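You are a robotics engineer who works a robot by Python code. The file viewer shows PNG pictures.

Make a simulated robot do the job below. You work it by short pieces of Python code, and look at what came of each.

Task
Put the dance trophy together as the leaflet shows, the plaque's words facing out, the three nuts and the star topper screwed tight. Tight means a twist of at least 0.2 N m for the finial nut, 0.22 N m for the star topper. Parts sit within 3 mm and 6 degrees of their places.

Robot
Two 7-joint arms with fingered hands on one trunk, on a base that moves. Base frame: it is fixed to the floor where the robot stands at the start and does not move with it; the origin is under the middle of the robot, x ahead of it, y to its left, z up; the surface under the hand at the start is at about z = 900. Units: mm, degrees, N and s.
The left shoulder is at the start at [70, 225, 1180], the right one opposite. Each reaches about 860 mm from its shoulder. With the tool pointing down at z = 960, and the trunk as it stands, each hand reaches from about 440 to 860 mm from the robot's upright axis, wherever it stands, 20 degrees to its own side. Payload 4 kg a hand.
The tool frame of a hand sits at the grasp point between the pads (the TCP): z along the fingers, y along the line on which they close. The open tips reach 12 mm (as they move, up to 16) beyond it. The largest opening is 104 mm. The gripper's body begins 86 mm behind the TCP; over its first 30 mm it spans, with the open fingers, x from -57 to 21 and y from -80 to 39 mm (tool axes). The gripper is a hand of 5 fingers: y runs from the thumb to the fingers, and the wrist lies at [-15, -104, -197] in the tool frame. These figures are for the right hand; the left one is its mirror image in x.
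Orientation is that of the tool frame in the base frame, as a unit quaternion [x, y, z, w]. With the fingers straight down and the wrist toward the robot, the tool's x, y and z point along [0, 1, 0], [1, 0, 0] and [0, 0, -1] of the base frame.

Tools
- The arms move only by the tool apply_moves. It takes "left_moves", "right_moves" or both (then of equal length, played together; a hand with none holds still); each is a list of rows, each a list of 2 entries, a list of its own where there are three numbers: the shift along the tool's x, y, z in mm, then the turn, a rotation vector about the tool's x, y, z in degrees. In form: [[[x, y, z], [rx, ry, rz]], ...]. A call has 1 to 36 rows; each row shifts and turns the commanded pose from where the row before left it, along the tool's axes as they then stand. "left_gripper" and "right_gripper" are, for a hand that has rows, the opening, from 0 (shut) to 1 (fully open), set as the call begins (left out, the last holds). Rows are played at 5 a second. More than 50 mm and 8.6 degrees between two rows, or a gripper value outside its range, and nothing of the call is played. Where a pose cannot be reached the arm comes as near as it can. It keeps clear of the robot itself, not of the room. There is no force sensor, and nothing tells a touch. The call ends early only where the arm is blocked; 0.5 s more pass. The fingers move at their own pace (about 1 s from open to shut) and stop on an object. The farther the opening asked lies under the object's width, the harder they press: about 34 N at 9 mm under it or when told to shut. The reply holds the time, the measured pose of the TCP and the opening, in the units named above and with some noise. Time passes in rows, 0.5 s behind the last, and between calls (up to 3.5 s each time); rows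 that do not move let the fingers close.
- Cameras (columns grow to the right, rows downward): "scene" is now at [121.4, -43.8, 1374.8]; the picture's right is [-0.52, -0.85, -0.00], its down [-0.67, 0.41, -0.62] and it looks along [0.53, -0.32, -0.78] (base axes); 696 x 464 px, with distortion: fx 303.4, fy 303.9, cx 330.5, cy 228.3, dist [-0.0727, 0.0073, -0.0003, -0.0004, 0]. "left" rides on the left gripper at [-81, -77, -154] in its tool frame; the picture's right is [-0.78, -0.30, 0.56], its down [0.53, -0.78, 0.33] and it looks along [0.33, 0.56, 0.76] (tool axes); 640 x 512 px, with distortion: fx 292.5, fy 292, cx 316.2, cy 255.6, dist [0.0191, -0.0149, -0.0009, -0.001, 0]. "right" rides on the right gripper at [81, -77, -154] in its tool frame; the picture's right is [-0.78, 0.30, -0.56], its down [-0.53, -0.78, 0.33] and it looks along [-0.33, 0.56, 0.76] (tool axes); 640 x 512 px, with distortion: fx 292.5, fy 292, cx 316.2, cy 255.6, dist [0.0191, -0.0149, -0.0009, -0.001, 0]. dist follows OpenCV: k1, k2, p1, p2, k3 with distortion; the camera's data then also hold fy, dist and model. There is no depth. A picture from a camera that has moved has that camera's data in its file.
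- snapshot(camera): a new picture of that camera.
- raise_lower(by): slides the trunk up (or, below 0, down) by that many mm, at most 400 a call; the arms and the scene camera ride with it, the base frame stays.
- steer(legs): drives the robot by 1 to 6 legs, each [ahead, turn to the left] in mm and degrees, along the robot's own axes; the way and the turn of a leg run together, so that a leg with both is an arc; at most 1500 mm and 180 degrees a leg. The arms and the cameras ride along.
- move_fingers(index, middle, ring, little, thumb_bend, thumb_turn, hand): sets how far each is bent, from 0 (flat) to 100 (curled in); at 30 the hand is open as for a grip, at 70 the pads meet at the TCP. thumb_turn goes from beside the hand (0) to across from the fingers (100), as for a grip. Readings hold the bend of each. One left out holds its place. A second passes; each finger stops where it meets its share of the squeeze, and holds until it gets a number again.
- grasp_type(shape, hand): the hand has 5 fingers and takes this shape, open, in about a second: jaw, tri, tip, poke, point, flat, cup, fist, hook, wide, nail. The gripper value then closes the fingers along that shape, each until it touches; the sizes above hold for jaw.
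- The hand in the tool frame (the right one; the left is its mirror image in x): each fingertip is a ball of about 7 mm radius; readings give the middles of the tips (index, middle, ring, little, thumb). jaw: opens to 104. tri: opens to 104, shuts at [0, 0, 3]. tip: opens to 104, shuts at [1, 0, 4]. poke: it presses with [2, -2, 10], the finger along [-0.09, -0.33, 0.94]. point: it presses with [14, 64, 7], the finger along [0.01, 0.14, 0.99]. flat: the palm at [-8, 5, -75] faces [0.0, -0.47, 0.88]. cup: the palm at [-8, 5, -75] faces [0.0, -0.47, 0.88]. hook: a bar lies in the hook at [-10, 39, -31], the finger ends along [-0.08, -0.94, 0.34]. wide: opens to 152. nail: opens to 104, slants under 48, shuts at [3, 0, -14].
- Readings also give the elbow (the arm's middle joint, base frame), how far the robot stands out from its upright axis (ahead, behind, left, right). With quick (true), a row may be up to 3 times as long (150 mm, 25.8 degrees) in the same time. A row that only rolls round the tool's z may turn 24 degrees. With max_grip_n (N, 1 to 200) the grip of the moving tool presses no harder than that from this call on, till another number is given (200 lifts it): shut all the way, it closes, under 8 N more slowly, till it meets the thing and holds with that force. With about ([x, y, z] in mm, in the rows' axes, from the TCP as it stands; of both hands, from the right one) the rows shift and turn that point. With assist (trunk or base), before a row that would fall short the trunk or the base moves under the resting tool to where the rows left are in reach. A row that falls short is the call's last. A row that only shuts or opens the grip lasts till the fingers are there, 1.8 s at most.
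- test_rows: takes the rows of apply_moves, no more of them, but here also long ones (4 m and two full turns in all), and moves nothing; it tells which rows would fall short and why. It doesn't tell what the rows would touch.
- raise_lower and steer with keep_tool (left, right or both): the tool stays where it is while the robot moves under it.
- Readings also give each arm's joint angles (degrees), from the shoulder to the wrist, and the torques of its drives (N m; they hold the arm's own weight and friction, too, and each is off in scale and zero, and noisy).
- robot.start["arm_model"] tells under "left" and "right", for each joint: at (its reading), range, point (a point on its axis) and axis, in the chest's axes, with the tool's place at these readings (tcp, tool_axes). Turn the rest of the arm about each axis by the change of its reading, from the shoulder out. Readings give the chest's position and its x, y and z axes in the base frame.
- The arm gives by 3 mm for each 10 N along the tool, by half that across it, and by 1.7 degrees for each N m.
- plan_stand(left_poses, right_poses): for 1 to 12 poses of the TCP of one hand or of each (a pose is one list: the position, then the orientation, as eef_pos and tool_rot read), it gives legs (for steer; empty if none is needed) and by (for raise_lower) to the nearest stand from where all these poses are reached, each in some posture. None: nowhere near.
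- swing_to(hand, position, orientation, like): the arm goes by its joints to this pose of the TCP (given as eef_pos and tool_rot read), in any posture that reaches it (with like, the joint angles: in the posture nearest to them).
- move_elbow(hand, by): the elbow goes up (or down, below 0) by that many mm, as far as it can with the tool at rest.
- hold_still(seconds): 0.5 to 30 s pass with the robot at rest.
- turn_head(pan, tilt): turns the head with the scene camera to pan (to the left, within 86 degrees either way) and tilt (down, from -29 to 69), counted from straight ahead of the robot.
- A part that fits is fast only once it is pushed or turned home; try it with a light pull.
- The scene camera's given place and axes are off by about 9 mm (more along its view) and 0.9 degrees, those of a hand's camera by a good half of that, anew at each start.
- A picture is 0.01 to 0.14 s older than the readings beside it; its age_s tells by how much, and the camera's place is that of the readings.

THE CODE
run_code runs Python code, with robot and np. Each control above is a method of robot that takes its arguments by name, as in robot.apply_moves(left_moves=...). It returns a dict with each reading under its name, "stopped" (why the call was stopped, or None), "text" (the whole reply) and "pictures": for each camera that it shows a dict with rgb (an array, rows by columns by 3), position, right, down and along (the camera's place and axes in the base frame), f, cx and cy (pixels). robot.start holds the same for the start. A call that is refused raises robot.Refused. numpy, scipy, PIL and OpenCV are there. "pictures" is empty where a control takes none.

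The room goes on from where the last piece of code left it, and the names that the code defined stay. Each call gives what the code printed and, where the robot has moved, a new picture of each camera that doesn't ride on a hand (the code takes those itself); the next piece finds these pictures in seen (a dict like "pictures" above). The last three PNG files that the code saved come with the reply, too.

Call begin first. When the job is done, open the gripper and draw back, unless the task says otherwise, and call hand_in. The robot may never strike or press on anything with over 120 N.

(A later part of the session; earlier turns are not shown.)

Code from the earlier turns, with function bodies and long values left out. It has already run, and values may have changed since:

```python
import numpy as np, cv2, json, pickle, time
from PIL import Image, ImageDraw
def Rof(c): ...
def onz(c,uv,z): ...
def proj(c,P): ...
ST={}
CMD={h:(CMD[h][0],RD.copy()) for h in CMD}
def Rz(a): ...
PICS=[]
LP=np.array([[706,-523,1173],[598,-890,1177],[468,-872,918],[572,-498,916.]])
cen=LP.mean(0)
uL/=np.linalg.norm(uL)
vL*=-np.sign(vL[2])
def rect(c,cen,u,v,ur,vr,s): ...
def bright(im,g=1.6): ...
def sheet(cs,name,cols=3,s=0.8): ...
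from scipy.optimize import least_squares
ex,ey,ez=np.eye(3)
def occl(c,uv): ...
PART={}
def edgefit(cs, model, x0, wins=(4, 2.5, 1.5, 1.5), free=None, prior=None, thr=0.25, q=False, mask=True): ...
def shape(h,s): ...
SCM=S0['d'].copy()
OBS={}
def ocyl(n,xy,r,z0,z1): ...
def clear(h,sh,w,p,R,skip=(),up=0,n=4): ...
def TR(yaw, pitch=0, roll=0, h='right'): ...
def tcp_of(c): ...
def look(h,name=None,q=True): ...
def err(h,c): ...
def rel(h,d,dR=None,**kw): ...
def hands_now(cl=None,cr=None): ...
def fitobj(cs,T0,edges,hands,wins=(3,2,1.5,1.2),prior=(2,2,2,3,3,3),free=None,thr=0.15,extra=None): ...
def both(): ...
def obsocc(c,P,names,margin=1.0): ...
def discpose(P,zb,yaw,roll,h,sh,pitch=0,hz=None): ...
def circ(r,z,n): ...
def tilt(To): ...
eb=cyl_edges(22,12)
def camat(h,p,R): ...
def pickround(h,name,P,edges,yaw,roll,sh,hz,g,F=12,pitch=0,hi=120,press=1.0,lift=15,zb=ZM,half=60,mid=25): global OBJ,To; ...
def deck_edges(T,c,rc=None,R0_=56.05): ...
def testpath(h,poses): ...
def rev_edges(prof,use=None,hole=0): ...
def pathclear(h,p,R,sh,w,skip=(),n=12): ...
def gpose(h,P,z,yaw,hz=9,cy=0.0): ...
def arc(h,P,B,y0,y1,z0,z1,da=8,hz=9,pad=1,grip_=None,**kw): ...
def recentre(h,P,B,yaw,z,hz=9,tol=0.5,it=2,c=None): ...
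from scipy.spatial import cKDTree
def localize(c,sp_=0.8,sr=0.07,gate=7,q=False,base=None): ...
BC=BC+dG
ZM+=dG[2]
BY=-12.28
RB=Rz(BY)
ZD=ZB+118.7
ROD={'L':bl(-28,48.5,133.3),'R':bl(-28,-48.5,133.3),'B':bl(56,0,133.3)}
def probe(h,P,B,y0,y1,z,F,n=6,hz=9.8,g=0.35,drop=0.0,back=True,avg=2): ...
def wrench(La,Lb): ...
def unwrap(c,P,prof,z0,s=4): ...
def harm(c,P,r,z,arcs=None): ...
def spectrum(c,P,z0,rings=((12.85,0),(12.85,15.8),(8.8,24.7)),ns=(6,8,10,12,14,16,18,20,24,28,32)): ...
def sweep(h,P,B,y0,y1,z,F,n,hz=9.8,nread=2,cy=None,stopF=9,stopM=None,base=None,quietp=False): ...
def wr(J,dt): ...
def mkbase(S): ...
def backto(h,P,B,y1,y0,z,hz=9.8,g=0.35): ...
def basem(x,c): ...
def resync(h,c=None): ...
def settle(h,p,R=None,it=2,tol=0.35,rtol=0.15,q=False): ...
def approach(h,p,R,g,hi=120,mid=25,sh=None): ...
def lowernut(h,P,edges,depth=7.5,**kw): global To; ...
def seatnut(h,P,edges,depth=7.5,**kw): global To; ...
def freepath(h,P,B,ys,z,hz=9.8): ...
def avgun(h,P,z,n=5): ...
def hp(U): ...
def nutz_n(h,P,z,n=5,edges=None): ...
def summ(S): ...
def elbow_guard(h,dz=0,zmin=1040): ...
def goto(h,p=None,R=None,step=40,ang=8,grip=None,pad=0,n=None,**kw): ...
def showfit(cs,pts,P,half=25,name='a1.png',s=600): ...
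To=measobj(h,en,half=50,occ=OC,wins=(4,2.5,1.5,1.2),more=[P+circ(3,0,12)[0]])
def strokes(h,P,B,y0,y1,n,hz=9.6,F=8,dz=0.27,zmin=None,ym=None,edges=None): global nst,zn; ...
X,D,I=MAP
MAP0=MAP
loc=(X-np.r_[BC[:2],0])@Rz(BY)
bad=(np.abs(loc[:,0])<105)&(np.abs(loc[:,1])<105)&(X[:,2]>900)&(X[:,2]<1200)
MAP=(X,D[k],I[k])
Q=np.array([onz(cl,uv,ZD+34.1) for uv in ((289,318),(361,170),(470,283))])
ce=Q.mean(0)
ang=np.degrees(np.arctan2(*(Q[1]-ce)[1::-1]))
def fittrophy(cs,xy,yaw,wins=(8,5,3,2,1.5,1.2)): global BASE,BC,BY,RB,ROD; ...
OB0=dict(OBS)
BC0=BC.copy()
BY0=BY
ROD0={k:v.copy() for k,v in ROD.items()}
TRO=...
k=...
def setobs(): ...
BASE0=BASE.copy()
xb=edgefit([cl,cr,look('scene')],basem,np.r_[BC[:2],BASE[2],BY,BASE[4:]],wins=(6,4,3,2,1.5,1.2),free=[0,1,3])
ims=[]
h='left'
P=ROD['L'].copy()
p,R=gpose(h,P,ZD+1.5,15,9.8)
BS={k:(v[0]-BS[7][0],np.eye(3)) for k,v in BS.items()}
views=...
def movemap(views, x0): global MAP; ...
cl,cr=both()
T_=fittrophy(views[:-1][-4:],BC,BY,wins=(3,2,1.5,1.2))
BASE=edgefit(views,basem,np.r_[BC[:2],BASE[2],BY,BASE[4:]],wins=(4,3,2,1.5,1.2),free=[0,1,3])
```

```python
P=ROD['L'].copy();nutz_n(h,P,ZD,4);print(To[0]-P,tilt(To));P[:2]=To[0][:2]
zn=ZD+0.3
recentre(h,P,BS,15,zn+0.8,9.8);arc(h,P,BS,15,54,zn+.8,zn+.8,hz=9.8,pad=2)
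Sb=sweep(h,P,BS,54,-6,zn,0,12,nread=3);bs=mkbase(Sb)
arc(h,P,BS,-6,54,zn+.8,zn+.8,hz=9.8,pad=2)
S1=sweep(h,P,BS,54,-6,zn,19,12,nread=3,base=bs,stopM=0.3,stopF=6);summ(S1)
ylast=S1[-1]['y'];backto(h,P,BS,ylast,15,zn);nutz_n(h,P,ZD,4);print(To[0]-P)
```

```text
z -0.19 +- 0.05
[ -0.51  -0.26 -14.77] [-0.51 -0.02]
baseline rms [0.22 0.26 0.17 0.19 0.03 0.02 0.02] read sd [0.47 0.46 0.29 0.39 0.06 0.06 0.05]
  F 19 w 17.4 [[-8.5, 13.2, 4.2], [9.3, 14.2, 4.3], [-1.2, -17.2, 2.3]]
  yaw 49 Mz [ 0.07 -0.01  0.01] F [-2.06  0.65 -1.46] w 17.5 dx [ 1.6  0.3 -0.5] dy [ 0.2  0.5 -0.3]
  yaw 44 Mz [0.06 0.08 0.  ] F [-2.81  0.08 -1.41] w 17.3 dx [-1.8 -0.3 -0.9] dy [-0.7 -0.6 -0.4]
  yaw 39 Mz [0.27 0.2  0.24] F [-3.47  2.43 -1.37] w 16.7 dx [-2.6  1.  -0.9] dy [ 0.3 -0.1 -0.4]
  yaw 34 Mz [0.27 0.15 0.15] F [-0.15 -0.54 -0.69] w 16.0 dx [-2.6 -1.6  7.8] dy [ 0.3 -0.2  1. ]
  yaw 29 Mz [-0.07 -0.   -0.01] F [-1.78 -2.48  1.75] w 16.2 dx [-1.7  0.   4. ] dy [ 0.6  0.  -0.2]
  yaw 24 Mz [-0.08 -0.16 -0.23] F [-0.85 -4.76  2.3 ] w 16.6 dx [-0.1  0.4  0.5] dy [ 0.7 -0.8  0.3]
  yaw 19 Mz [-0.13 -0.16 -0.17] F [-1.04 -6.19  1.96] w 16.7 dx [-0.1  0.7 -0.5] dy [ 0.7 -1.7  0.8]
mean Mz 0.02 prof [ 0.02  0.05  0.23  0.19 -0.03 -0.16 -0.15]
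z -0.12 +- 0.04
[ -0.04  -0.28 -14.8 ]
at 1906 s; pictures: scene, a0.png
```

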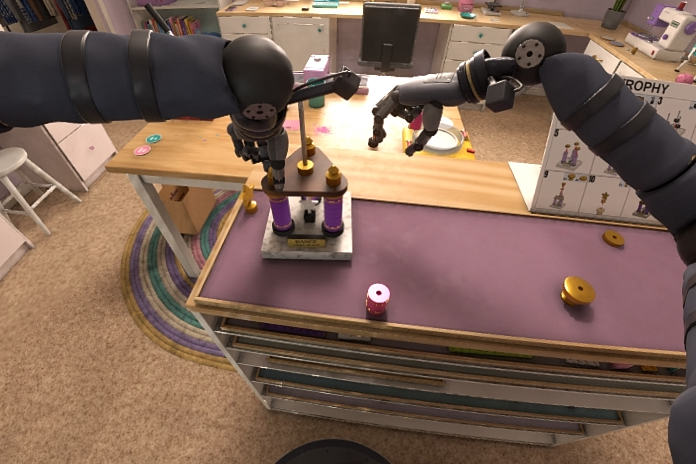

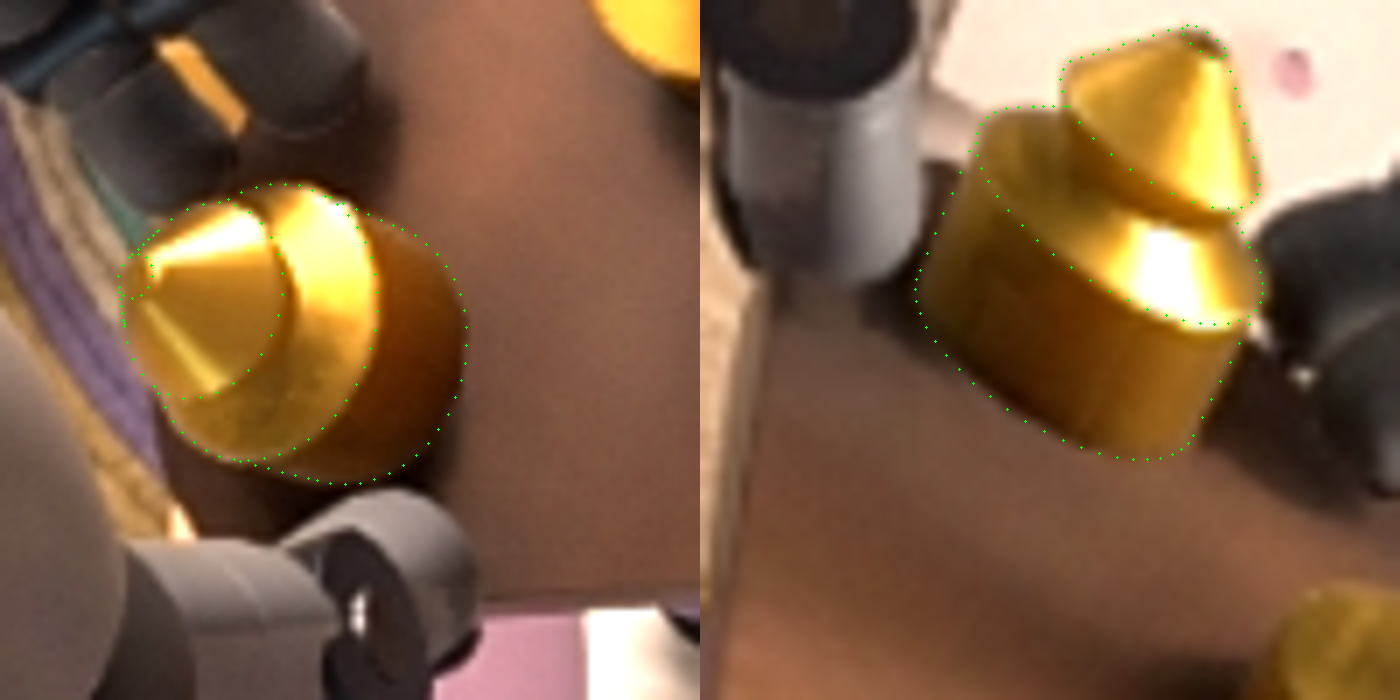

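```python
arc(h,P,BS,15,56,zn+.8,zn+.8,hz=9.8,pad=2)
S1=sweep(h,P,BS,56,40,zn,21,4,nread=4,base=bs,stopM=0.33,stopF=6);summ(S1)
ylast=S1[-1]['y'];backto(h,P,BS,ylast,20,zn);nutz_n(h,P,ZD,4);print(To[0]-P)
```

```text
F 21 w 16.0 [[-9.1, 12.9, 3.6], [8.0, 14.1, 4.1], [-0.3, -18.0, 3.5]]
  yaw 52 Mz [ 0.03 -0.12 -0.01  0.01] F [-0.19 -1.47 -1.32] w 14.3 dx [ 1.3 -0.8 -0.8] dy [-0.5 -0.4  0.8]
  yaw 48 Mz [0.02 0.09 0.13 0.17] F [ 0.1  -2.   -0.03] w 14.3 dx [ 0.8 -0.8 -0.4] dy [ 1.1 -0.4  1.3]
  yaw 44 Mz [0.18 0.3  0.36 0.27] F [-1.87  1.06  0.17] w 13.4 dx [-1.2  0.9 -1. ] dy [-0.9 -0.1  1.1]
  yaw 40 Mz [0.31 0.23 0.21 0.23] F [-3.16  2.63  0.18] w 14.2 dx [0.3 1.4 0.8] dy [-0.8  1.2  1. ]
mean Mz 0.15 prof [-0.02  0.1   0.28  0.25]
z 0.11 +- 0.03
[ -0.17  -0.41 -14.41]
at 1924 s; pictures: scene, a0.png
```

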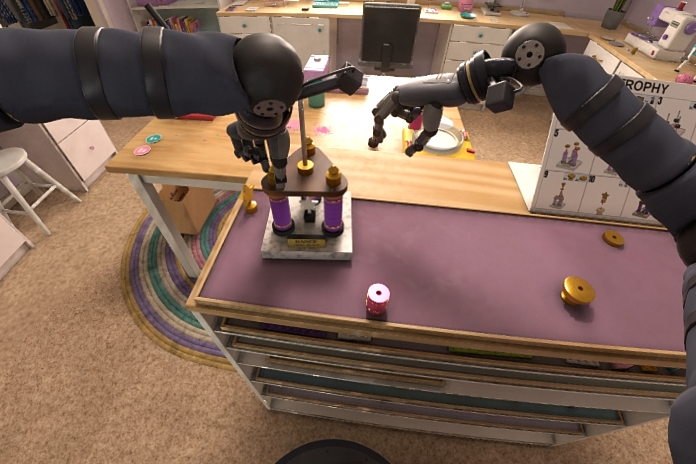

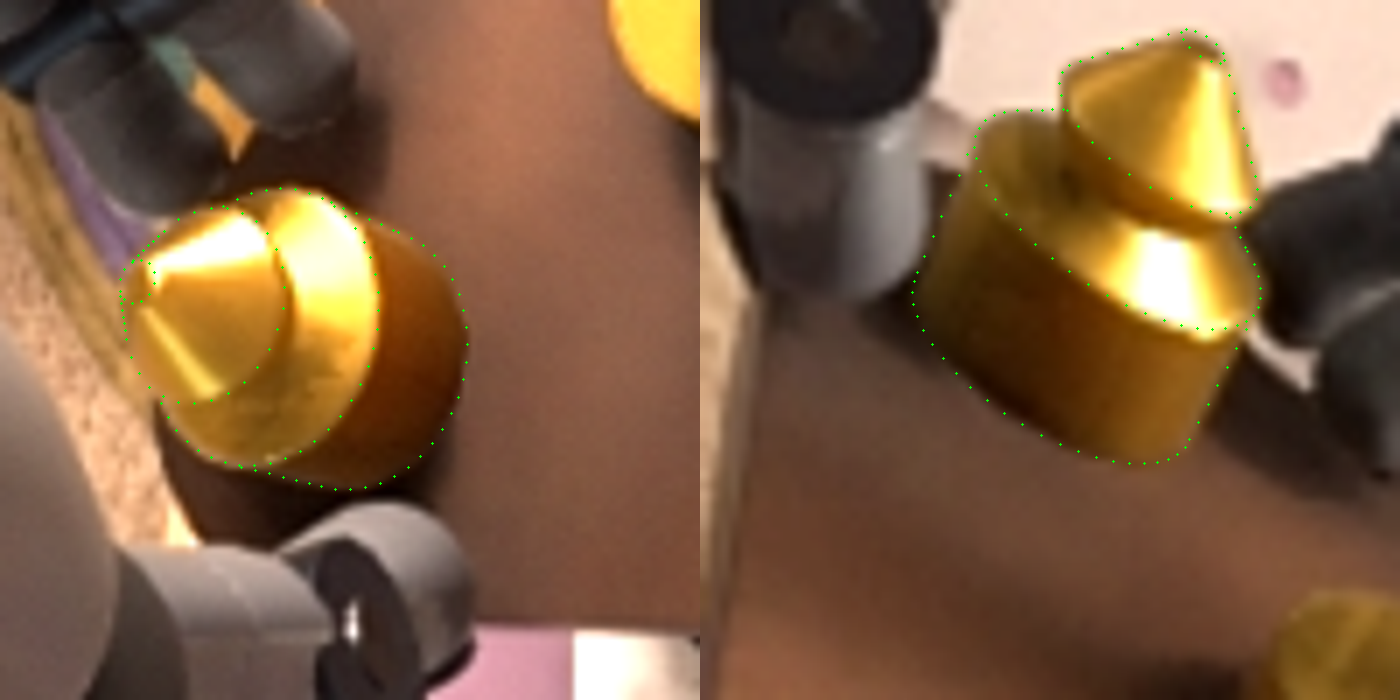

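```python
h='left';resync(h)
rel(h,[0,0,48],step=10,pad=1)
pw=np.array([570,170,1120.]);Rw_=TR(-20,0,0,h);print(pathclear(h,pw,Rw_,'tri',46));goto(h,pw,Rw_,step=20,pad=1)
PC=np.r_[BC[:2],ZD+128.3];ZBO=ZD+14
for y in range(-90,130,10):
    p,R=discpose(PC,ZBO,y,23,'right','tip',-1.5,8.3)
    print(y,clear('right','tip',62,p,R,skip=('boss',),n=3))
print(PART['blk3'],OBS['rimF'],OBS['rimR'],OBS['leaflet'])
for y in range(-90,70,15):
    p,R=discpose(PART['blk3'],ZM,y,23,'right','tip',-1.5,8.3)
    print(y,clear('right','tip',62,p,R,skip=('blk3','mat'),n=2,up=100))
```

```text
resync left (array([3.21, 0.95, 1.62]), array([0.16, 0.11, 0.22]))
(23.0, 'nL', 'thumb', 0)
-90 [(-2.7, 'nL', 'thumb', 0), (2.1, 'nR', 'ring', 0), (10.7, 'rodC', 'mid', 0)]
-80 [(-6.5, 'nL', 'thumb', 0), (-0.2, 'nR', 'ring', 0), (10.7, 'rodC', 'mid', 0)]
-70 [(-7.7, 'nL', 'thumb', 0), (-0.2, 'nR', 'ring', 0), (9.6, 'rodL', 'thumb', 0)]
-60 [(-4.2, 'nL', 'thumb', 0), (-0.2, 'nR', 'ring', 0), (10.0, 'rodL', 'thumb', 0)]
-50 [(1.5, 'nR', 'ring', 0), (1.9, 'nL', 'thumb', 0), (10.7, 'rodC', 'mid', 0)]
-40 [(4.1, 'nR', 'ring', 0), (7.8, 'nL', 'thumb', 0), (10.7, 'rodC', 'mid', 0)]
-30 [(3.8, 'nB', 'index', 0), (6.0, 'nR', 'ring', 0), (10.7, 'rodC', 'mid', 0)]
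-20 [(-3.4, 'nB', 'index', 0), (8.5, 'nR', 'ring', 0), (10.5, 'rodB', 'index', 0)]
-10 [(-9.0, 'nB', 'index', 0), (7.3, 'rodB', 'index', 0), (10.7, 'rodC', 'mid', 0)]
0 [(-10.1, 'nB', 'index', 0), (7.0, 'rodB', 'index', 0), (10.7, 'rodC', 'mid', 0)]
10 [(-6.8, 'nB', 'index', 0), (8.8, 'nR', 'thumb', 0), (9.9, 'rodB', 'index', 0)]
20 [(0.1, 'nB', 'index', 0), (2.0, 'nR', 'thumb', 0), (10.7, 'rodC', 'mid', 0)]
30 [(-4.1, 'nR', 'thumb', 0), (5.9, 'nB', 'ring', 0), (10.7, 'rodC', 'mid', 0)]
40 [(-8.8, 'nR', 'thumb', 0), (4.3, 'nB', 'ring', 0), (10.7, 'rodC', 'mid', 0)]
50 [(-9.3, 'nR', 'thumb', 0), (4.3, 'nB', 'ring', 0), (9.6, 'rodR', 'thumb', 0)]
60 [(-4.7, 'nR', 'thumb', 0), (4.3, 'nB', 'ring', 0), (10.0, 'rodR', 'thumb', 0)]
70 [(1.8, 'nR', 'thumb', 0), (5.8, 'nB', 'ring', 0), (10.7, 'rodC', 'mid', 0)]
80 [(7.7, 'nR', 'thumb', 0), (8.2, 'nB', 'ring', 0), (10.7, 'rodC', 'mid', 0)]
90 [(3.8, 'nL', 'index', 0), (10.3, 'nB', 'ring', 0), (10.7, 'rodC', 'mid', 0)]
100 [(-3.4, 'nL', 'index', 0), (10.5, 'rodL', 'index', 0), (10.7, 'rodC', 'mid', 0)]
110 [(-9.0, 'nL', 'index', 0), (7.3, 'rodL', 'index', 0), (10.7, 'rodC', 'mid', 0)]
120 [(-10.1, 'nL', 'index', 0), (7.0, 'rodL', 'index', 0), (10.7, 'rodC', 'mid', 0)]
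[ 461.2  -815.5   919.76] ('b', array([ 588.15, -369.35]), np.float64(-102.14630779944264), np.float64(1059.9601614565318), 6, 908.2, 916) ('b', array([ 334.65, -853.9 ]), np.float64(167.88424520360797), np.float64(297.86753925550903), 6, 908.2, 916) ('b', array([ 565., -690.]), -103, 420, 50, 908.2, 1180)
-90 [(9.7, 'rimR', 'index', 0), (11.8, 'rimF', 'index', 0)]
-75 [(1.9, 'rimF', 'index', 0), (12.8, 'rimR', 'index', 0)]
-60 [(-6.0, 'rimF', 'index', 0), (10.4, 'leaflet', 'index', 0)]
-45 [(-8.1, 'rimF', 'index', 0), (1.5, 'leaflet', 'index', 100)]
-30 [(-5.2, 'leaflet', 'index', 100), (-3.8, 'rimF', 'index', 0)]
-15 [(-8.9, 'leaflet', 'index', 100), (-2.1, 'rimF', 'index', 0)]
0 [(-9.4, 'leaflet', 'index', 0), (-3.0, 'rimF', 'index', 0)]
15 [(-22.8, 'leaflet', 'palm', 100), (-6.4, 'rimF', 'index', 0)]
30 [(-35.1, 'leaflet', 'palm', 100), (-7.9, 'rimF', 'index', 0)]
45 [(-41.0, 'leaflet', 'palm', 100), (-3.1, 'rimF', 'index', 0)]
60 [(-42.0, 'leaflet', 'palm', 100), (4.4, 'rimF', 'index', 0)]
at 1927 s; pictures: scene
```

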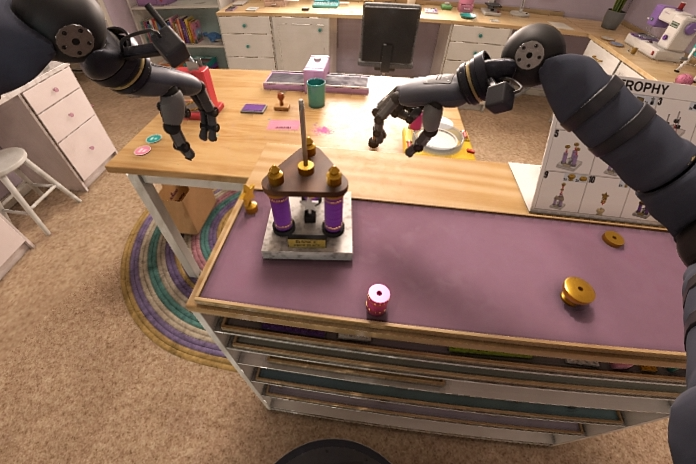

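```python
def bestviews(P,n=6,mind=0,maxd=400):
    o=[]
    for i,c in enumerate(PICS):
        if c['cam']=='scene':continue
        v=P-c['position'];d=np.linalg.norm(v)
        if v@c['along']<0.6*d or d>maxd or d<mind:continue
        uv=proj(c,P[None])
        if not(50<uv[0,0]<590 and 50<uv[0,1]<460):continue
        if occl(c,uv)[0]:continue
        o.append((d,i,np.degrees(np.arctan2(-v[1],-v[0])),np.degrees(np.arcsin(-v[2]/d))))
    o.sort();k=[]
    for t in o:
        if all(abs((t[2]-s[2]+180)%360-180)+abs(t[3]-s[3])>15 for s in k):k.append(t)
    return k[:n]
def crops(P,ks,name,mm=45,s=450):
    ims=[]
    for d,i,az,el in ks:
        c=PICS[i];u,v=proj(c,P[None])[0];hf=mm*292/((P-c['position'])@c['along'])
        im=Image.fromarray(c['rgb']).resize((s,s),Image.BICUBIC,box=(max(0,u-hf),max(0,v-hf),min(640,u+hf),min(512,v+hf)));ImageDraw.Draw(im).text((4,4),'%d d%.0f az%.0f el%.0f'%(i,d,az,el),fill=(0,255,0));ims.append(im)
    sheet(ims,name,3,1)
Pc_=np.r_[PART['cup'][:2],932];kc=bestviews(Pc_);crops(Pc_,kc,'a1.png')
Pt_=np.r_[PART['topper'][:2],945];kt=bestviews(Pt_);crops(Pt_,kt,'a2.png',55);print(kc,kt,PART['topper'])
```

```text
[(np.float64(149.61326237263313), 903, np.float64(-153.93671275532947), np.float64(69.56183349844429)), (np.float64(328.5006354147755), 7, np.float64(-69.16557099900966), np.float64(86.59541996714997))] [(np.float64(203.83536131547535), 101, np.float64(-170.66149510726405), np.float64(54.53355055915242)), (np.float64(262.12261205082245), 214, np.float64(-106.80238982126461), np.float64(42.32265868418069)), (np.float64(271.7665422931106), 285, np.float64(-155.1075440687422), np.float64(48.62569251337153)), (np.float64(272.6308625406244), 243, np.float64(-134.02932317421406), np.float64(58.43121708531817)), (np.float64(280.5211473700272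), 151, np.float64(-135.6180441654791), np.float64(37.951596023272785)), (np.float64(283.85314867752663), 126, np.float64(122.5748109836727), np.float64(61.295472273749944))] [631.19 131.96 923.96]
at 1927 s; pictures: a1.png, a2.png
```

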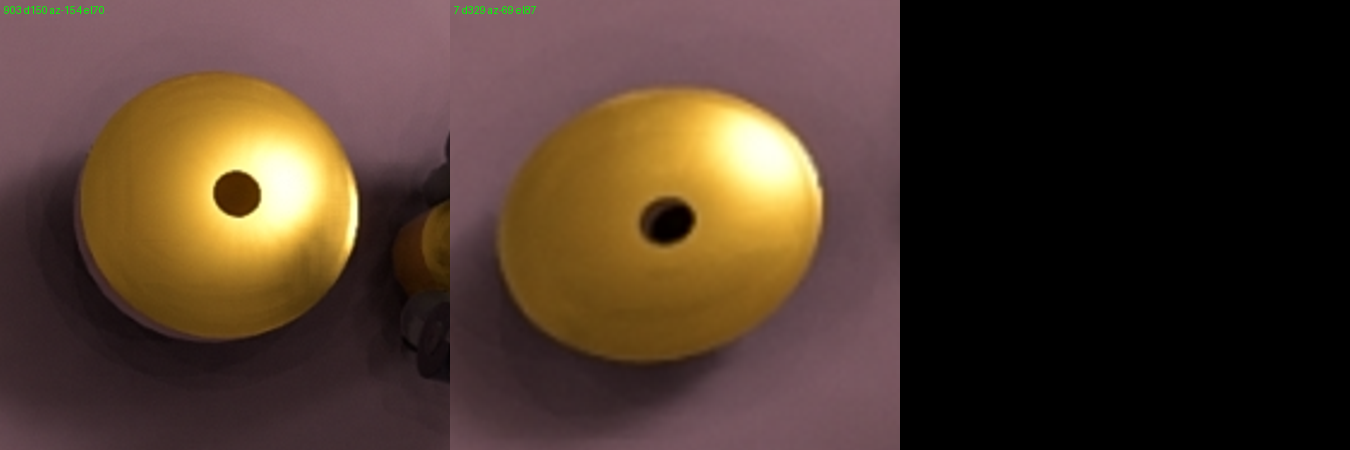

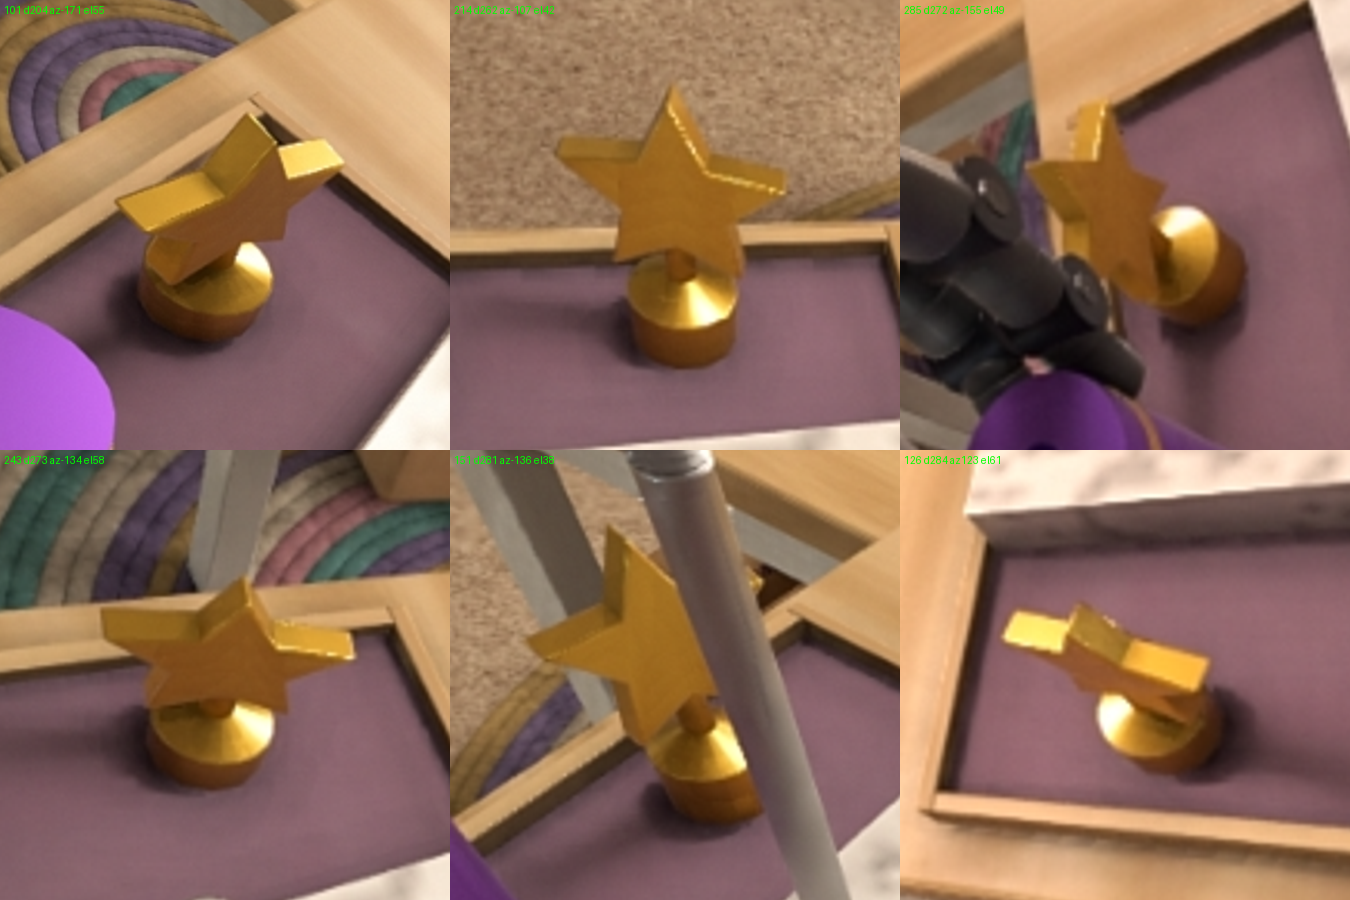

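```python
h='right';resync(h)
wps=[((520,-400,1070),TR(40,15)),((430,-545,1040),TR(30,30)),((415,-545,985),TR(30,45))]
testpath(h,wps)
cv_=[]
for p,R in wps:
    p=np.array(p,float);print(pathclear(h,p,R,'tri',46),proj(camat(h,p,R),Pc_[None]))
    r=goto(h,p,R,step=25,ang=6,pad=2);print(ST['right_elbow'],ST['right_joint angles'])
    if r['stopped']:break
    cv_.append(look(h,q=False))
kc=bestviews(Pc_);crops(Pc_,kc,'a1.png')
```

```text
resync right (array([-1.51, -0.43,  1.53]), array([-0.28, -0.08, -0.42]))
6 ['every row is in reach']
(46.9, 'leaflet', 'palm', 0) [[  6.18 622.78]]
[111.4, -551.9, 1175.5] [66.0, 86.0, -55.2, 98.2, 117.4, -55.6, -34.7]
loc right inl 128 / 212 d [ 0.59  0.05 -0.55  0.02  0.04  0.08] sd [0.13 0.16 0.11]
(46.0, 'leaflet', 'palm', 0) [[ 55.32 352.72]]
[-11.7, -546.9, 1197.3] [76.4, 108.7, -85.3, 91.7, 160.7, -47.4, -80.1]
loc right inl 72 / 112 d [0.09 0.03 0.13 0.04 0.04 0.03] sd [0.18 0.18 0.17]
(46.3, 'mat', 'thumb', 0) [[101.48 299.82]]
[-36.1, -526.3, 1105.3] [119.7, 115.8, -126.3, 87.9, 165.0, -52.2, -95.6]
loc right inl 22 / 36 d [-0.54  0.43 -0.15  0.02 -0.    0.  ] sd [0.3  0.3  0.24]
at 1933 s; pictures: scene, a1.png
```

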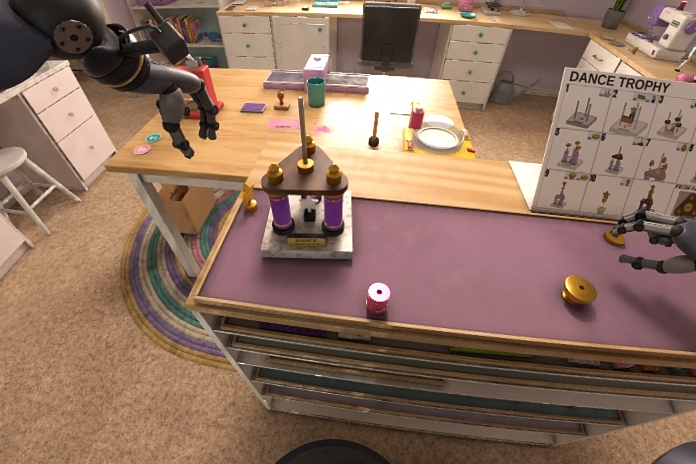

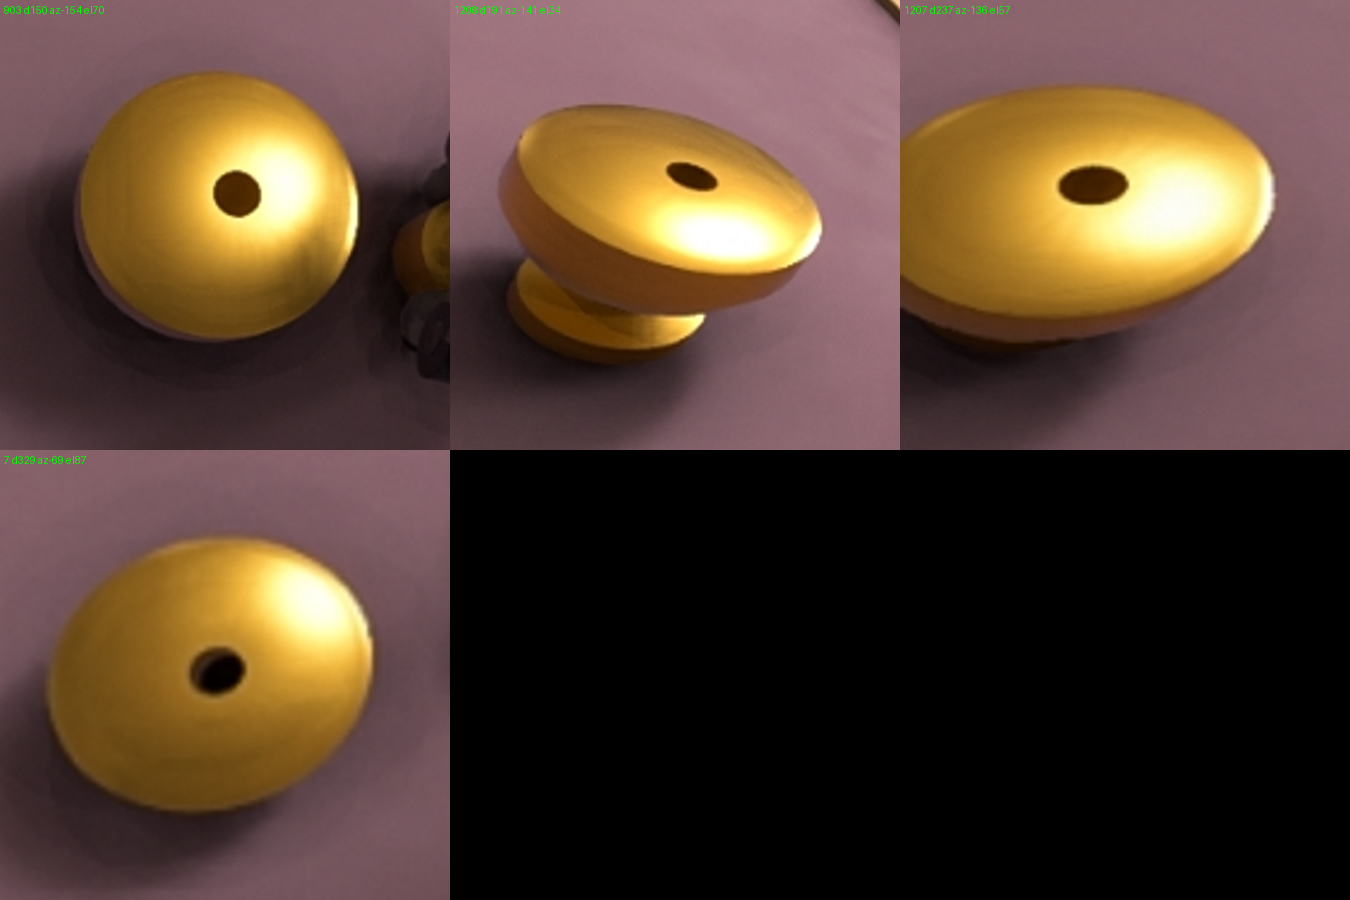

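```python
CV=[PICS[i] for i in (903,1208,1207,7)]
def ringm(x,c):
    P,Tn,N=circ(x[3],x[2],40);return P+np.r_[x[:2],0],Tn
# hole centres from the crops
obs=[]
for (d,i,az,el),(a,b) in zip(kc,((237,193),(692-450,176),(1094-900,185),(217,670-450))):
    c=PICS[i];u,v=proj(c,Pc_[None])[0];hf=45*292/((Pc_-c['position'])@c['along']);x0,x1=max(0,u-hf),min(640,u+hf);y0_,y1_=max(0,v-hf),min(512,v+hf)
    obs.append((c,np.array([x0+a/450*(x1-x0)-.5,y0_+b/450*(y1_-y0_)-.5])))
s=least_squares(lambda X:np.concatenate([proj(c,X[None])[0]-uv for c,uv in obs]),Pc_);print(s.x,s.fun)
xh=edgefit(CV[:3],ringm,np.r_[s.x,4.4],wins=(2,1.5,1.2),mask=False);print(xh)
xr=edgefit(CV[:3],ringm,np.r_[xh[:2],xh[2]-6,25],wins=(5,3,2,1.5),free=[2,3],mask=False);print(xr)
c=PICS[1208]
# side rectification on the plane through the axis, facing the camera
def siderect(c,xy,z0,z1,half,s=10,name='a1.png',prof=None):
    v=np.r_[np.array(xy[:2])-c['position'][:2],0];v/=np.linalg.norm(v);u=np.array([v[1],-v[0],0])
    a=np.arange(-half,half,1/s);z=np.arange(z1,z0,-1/s);W=np.r_[xy[:2],0]+a[None,:,None]*u+z[:,None,None]*ez
    uv=proj(c,W.reshape(-1,3)).reshape(len(z),len(a),2).astype('f4');im=Image.fromarray(cv2.remap(c['rgb'],uv[...,0],uv[...,1],cv2.INTER_CUBIC));d=ImageDraw.Draw(im)
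    for zz in np.arange(0,z1-ZM,5):
        Y=(z1-ZM-zz)*s;d.text((2,Y-5),'%d'%zz,fill=(0,255,0))
        for aa in np.arange(-half+5,half,5): d.ellipse([(aa+half)*s-1,Y-1,(aa+half)*s+1,Y+1],fill=(0,255,0))
    im.save(name);return im
siderect(c,xh,ZM-20,ZM+60,40)
```

```text
[ 362.48 -452.83  942.46] [ 0.55  1.71 -0.3  -0.4  -0.41 -0.32 -0.56 -1.93]
  views 3 n 97 med px 0.1 [ 362.67 -453.03  942.2     4.43]
  views 3 n 100 med px 0.21 [ 362.67 -453.03  940.22   25.9 ]
at 1933 s; pictures: a1.png
```

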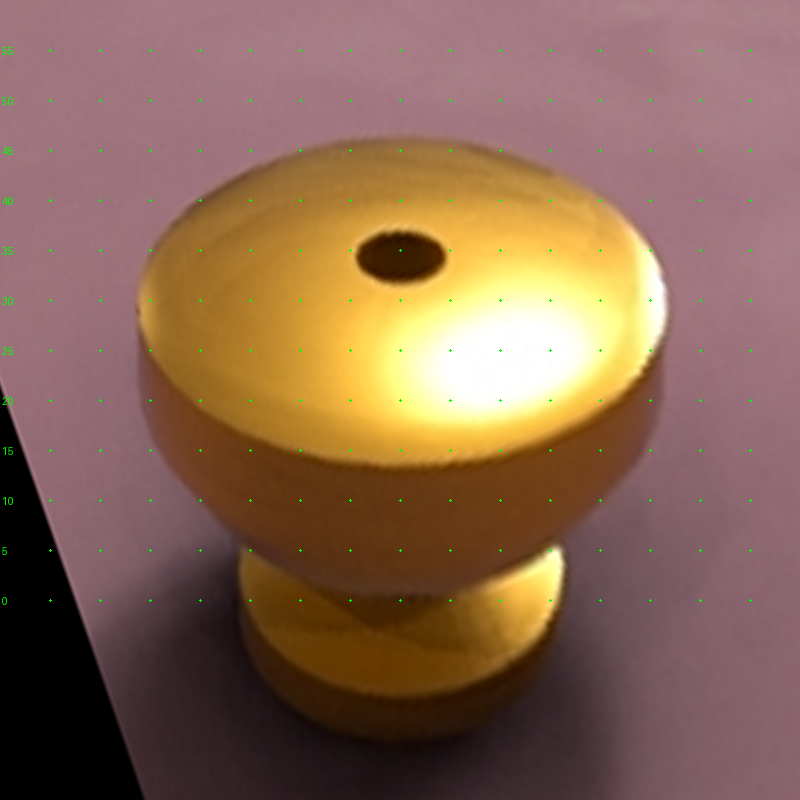

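```python
PART['cup']=np.r_[xh[:2],942.2];ocyl('cup',xh,26,ZM,942.2)
CP=[(16.2,0),(16.2,4.6),(7,10),(7,13),(26,22.3),(26,32.3),(9,34.3)]
ec=rev_edges(CP,use=(0,1,4,5),hole=4.4)
h='right'
for p,R in (wps[1],((480,-450,1060),TR(30,10))): goto(h,np.array(p,float),R,step=25,ang=6)
print(ST['right_elbow'],ST['right_joint angles'])
pk,Rk=discpose(PART['blk3'],ZM,-92,23,h,'tip',-1.5,8.3)
wp2=[((440,-560,1060),TR(-30,0,10)),((420,-720,1040),TR(-80,0,20)),(pk+[-10,0,90],Rk),(pk,Rk)]
testpath(h,wp2)
p0_,R0__=CMD[h]
for p,R in wp2[:3]: print(clear(h,'tip',62,np.array(p,float),R,n=2))
```

```text
[66.2, -554.9, 1178.4] [101.0, 94.7, -90.2, 102.9, 110.3, -57.0, -25.7]
12 ['every row is in reach']
[(71.4, 'leaflet', 'index', 0), (128.6, 'cup', 'thumb', 0)]
[(84.0, 'leaflet', 'index', 0), (117.3, 'blk3', 'index', 0)]
[(38.0, 'leaflet', 'cam', 0), (79.4, 'blk3', 'index', 0)]
at 1936 s; pictures: scene
```

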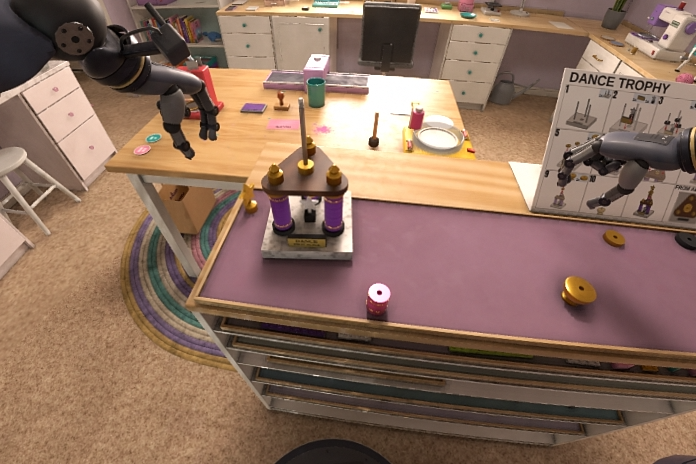

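```python
shape(h,'tip');resync(h);vs=[]
for i,(p,R) in enumerate(wp2[:3]):
    p=np.array(p,float);print(pathclear(h,p,R,'tip',62))
    r=goto(h,p,R,step=25,ang=7,pad=2,grip=0.53 if i==0 else None);print(ST['right_elbow'],ST['right_joint angles'])
    if r['stopped']:break
    vs.append(look(h,q=False))
Pb=PART['blk3'].copy()
x=edgefit(vs[1:],lambda x,c:eb((np.r_[x[:2],x[2]],np.eye(3)),c),np.r_[Pb[:2],ZM],wins=(4,2.5,1.5,1.2),thr=0.15);print(x)
showfit(vs[1:],[eb((x,np.eye(3)),c)[0][eb((x,np.eye(3)),c)[2]] for c in vs[1:]],x,half=70)
Image.fromarray(vs[-1]['rgb']).save('a2.png')
```

```text
resync right (array([-0.18,  1.31, -1.  ]), array([ 0.1 , -0.25,  0.16]))
(64.4, 'leaflet', 'palm', 0)
[25.1, -553.7, 1172.3] [97.6, 101.5, -82.8, 105.1, 79.0, -69.0, 38.0]
loc right inl 209 / 262 d [-0.34 -0.08 -0.62 -0.07  0.01  0.04] sd [0.11 0.18 0.12]
(71.3, 'leaflet', 'index', 0)
[23.2, -551.0, 1177.2] [91.8, 101.4, -84.0, 90.2, 59.9, -68.7, 79.4]
loc right inl 131 / 193 d [ 0.22 -0.82 -1.26  0.02 -0.03 -0.  ] sd [0.16 0.16 0.11]
(38.0, 'leaflet', 'cam', 0)
[96.3, -552.8, 1176.7] [87.8, 89.1, -85.7, 62.0, 61.9, -59.7, 80.0]
loc right inl 60 / 105 d [ 0.24 -0.68  1.08 -0.04  0.08 -0.09] sd [0.13 0.12 0.11]
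  views 2 n 196 med px 0.13 [ 460.97 -813.38  908.01]
at 1946 s; pictures: scene, a1.png, a2.png
```

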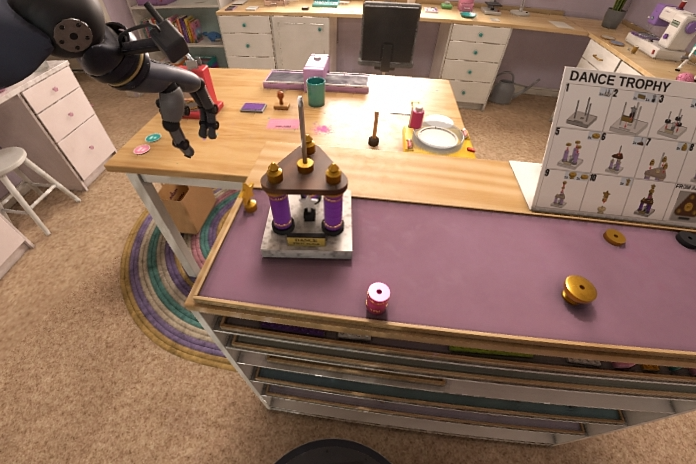

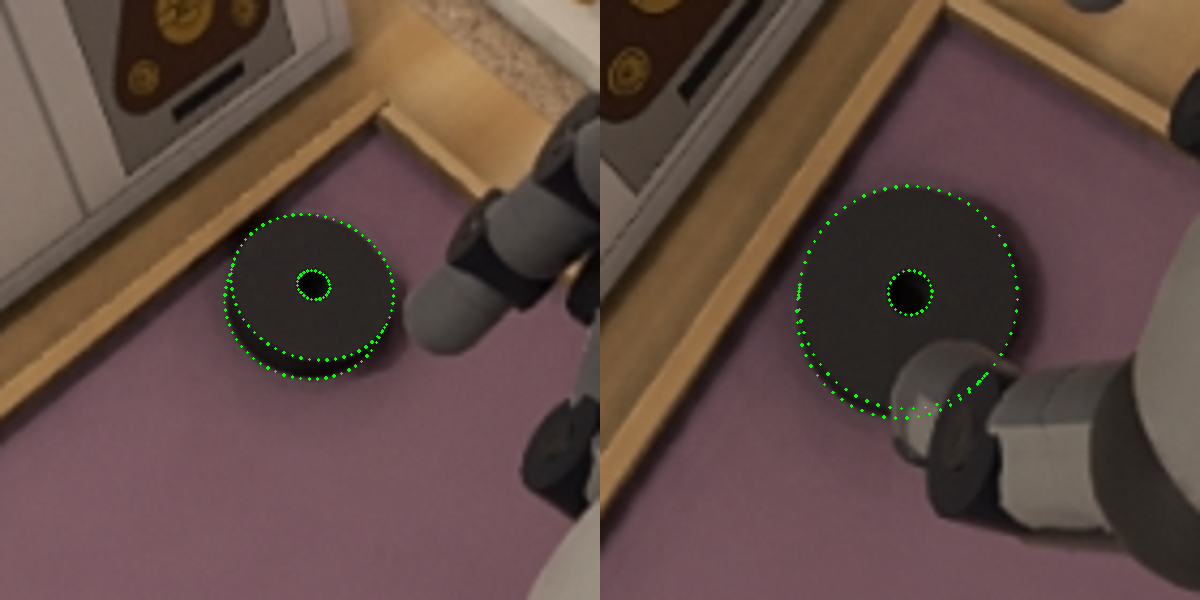

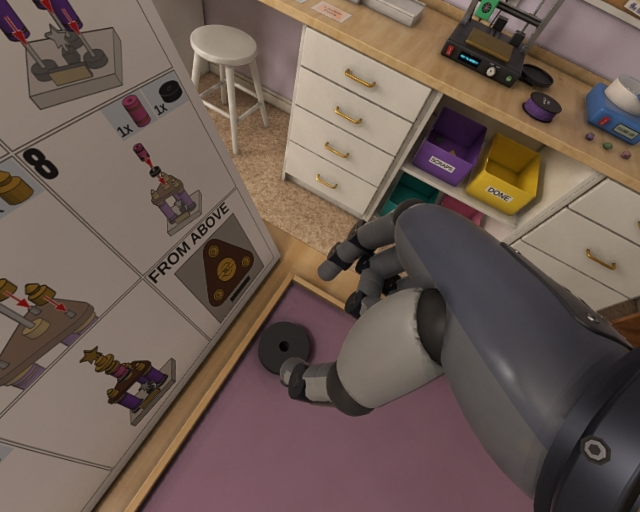

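```python
try:
    ims=[Image.fromarray(bright(rect(c,LP if np.shape(LP)==(3,) else cen,uL,vL,(-215,215),(-160,160),3.2),1.3)) for c in vs[1:]]
    ims[0].save('a1.png');ims[1].save('a2.png')
except Exception as e: print(e)
PART['blk3']=np.r_[x[:2],919.8]
print(clear(h,'tip',62,*discpose(PART['blk3'],ZM,-92,23,h,'tip',-1.5,8.3),skip=('blk3','mat'),up=90))
```

```text
[(11.4, 'rimR', 'index', 0), (13.9, 'rimF', 'index', 0), (26.6, 'leaflet', 'cam', 0), (107.9, 'g4', 'thumb', 0)]
at 1946 s; pictures: a1.png, a2.png
```

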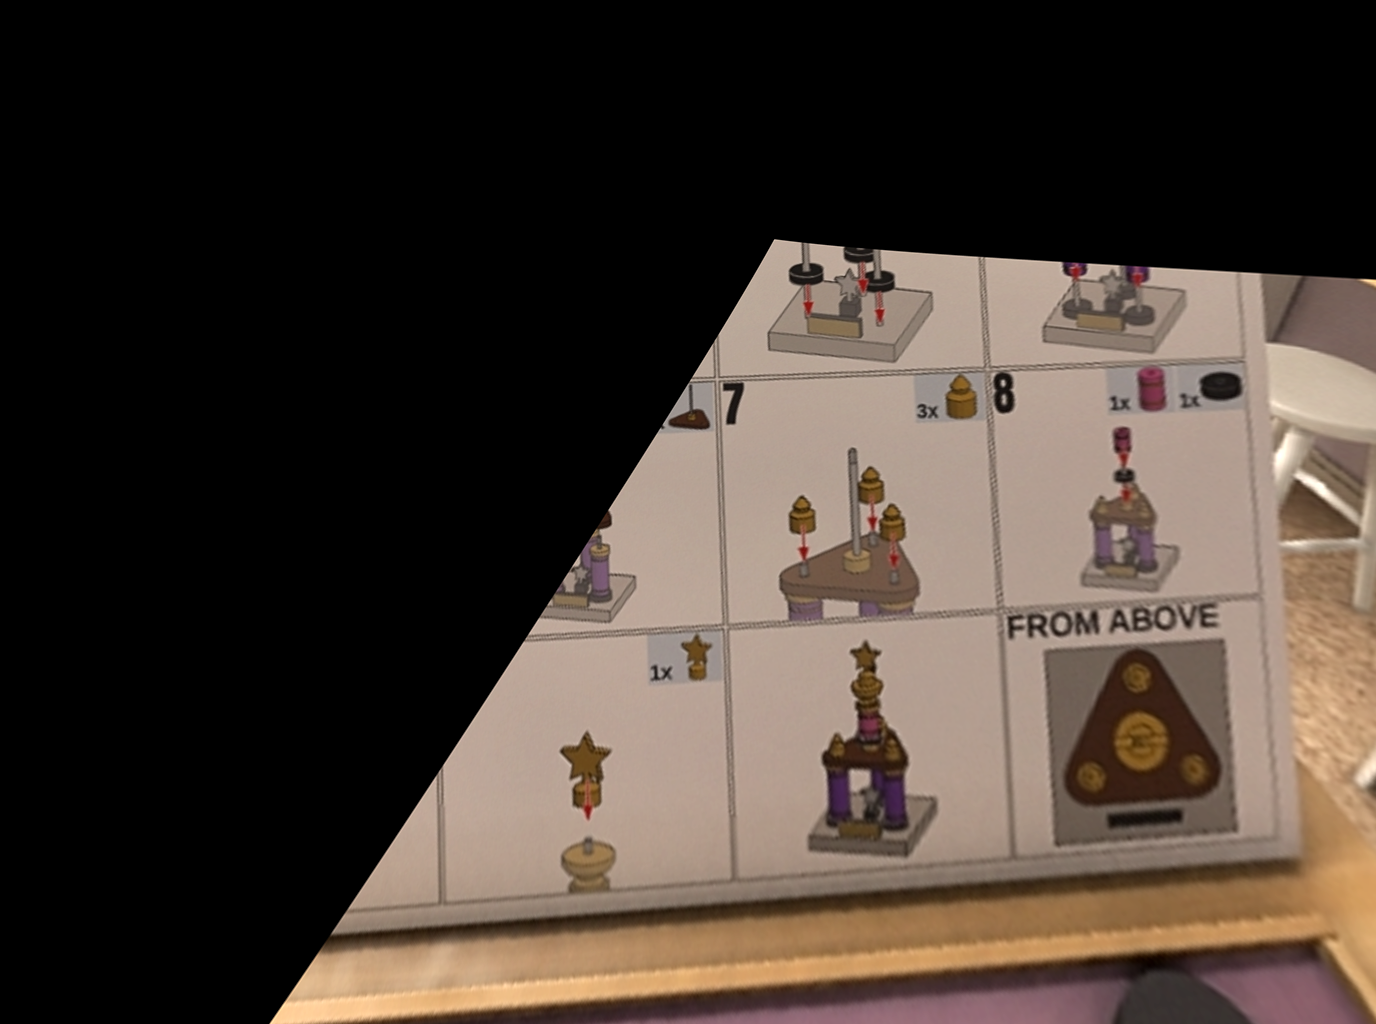

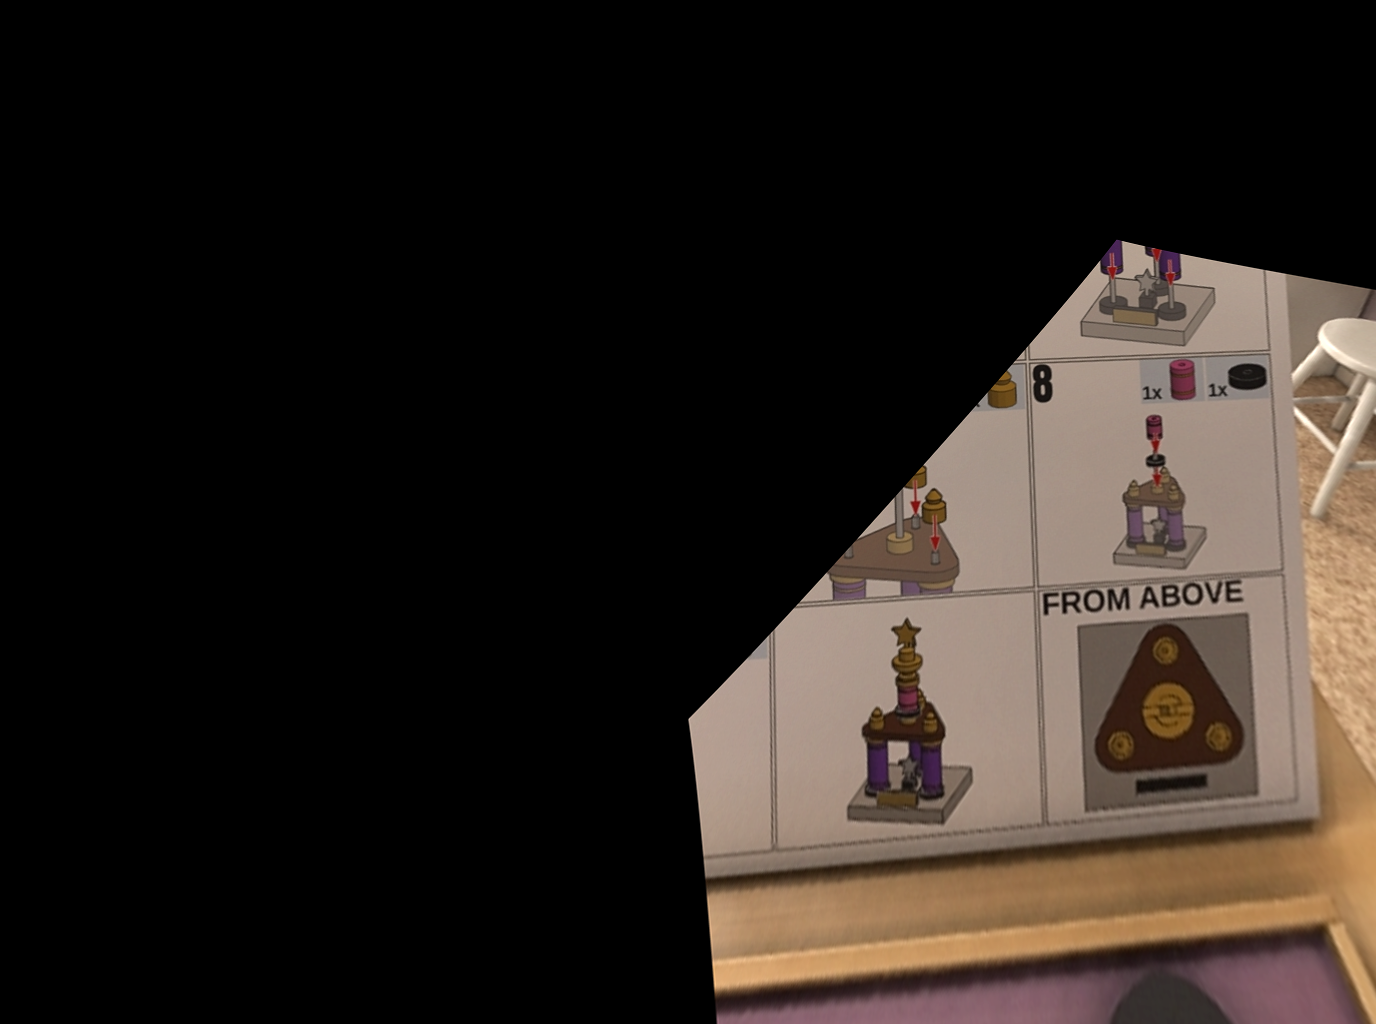

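```python
pickround('right','blk3',PART['blk3'],eb,-92,23,'tip',8.3,0.53,F=12,pitch=-1.5,hi=80);print(ST['right_elbow'],ST['right_joint angles'])
```

```text
clear [(14.4, 'rimR', 'index', 0), (14.5, 'rimF', 'index', 0), (26.6, 'leaflet', 'cam', 0)]
resync right (array([ 1.4 , -0.75, -2.58]), array([0.2 , 0.08, 0.16]))
  settle [-0.14 -1.79 -1.1 ] [-0.08 -0.05 -0.1 ]
  settle [ 0.6   0.52 -0.56] [-0.14 -0.01 -0.12]
  last [ 0.2   0.96 -3.9 ]
  at [-0.12 -0.12  0.93]
tip w 37.0 [55.0, 100.0, 100.0, 100.0, 56.0, 100.0] [[0.0, 25.8, 4.4], [-8.8, -1.6, -58.0], [-25.7, -6.3, -64.9], [-35.5, -5.9, -69.9], [0.1, -24.2, 3.6]]
tip w 35.7 [55.0, 100.0, 100.0, 100.0, 56.0, 100.0] [[0.0, 25.8, 4.4], [-8.8, -1.6, -58.0], [-24.9, -5.8, -64.5], [-36.9, -5.7, -69.8], [0.5, -25.7, 2.7]]
  off [-0.25  7.47 32.55] tilt [  6.92 -10.58]
[ 3.4  -9.37 -5.  ]
[107.3, -553.5, 1169.6] [78.0, 86.6, -89.7, 59.8, 63.5, -49.0, 87.8]
at 1953 s; pictures: scene, a0.png
```

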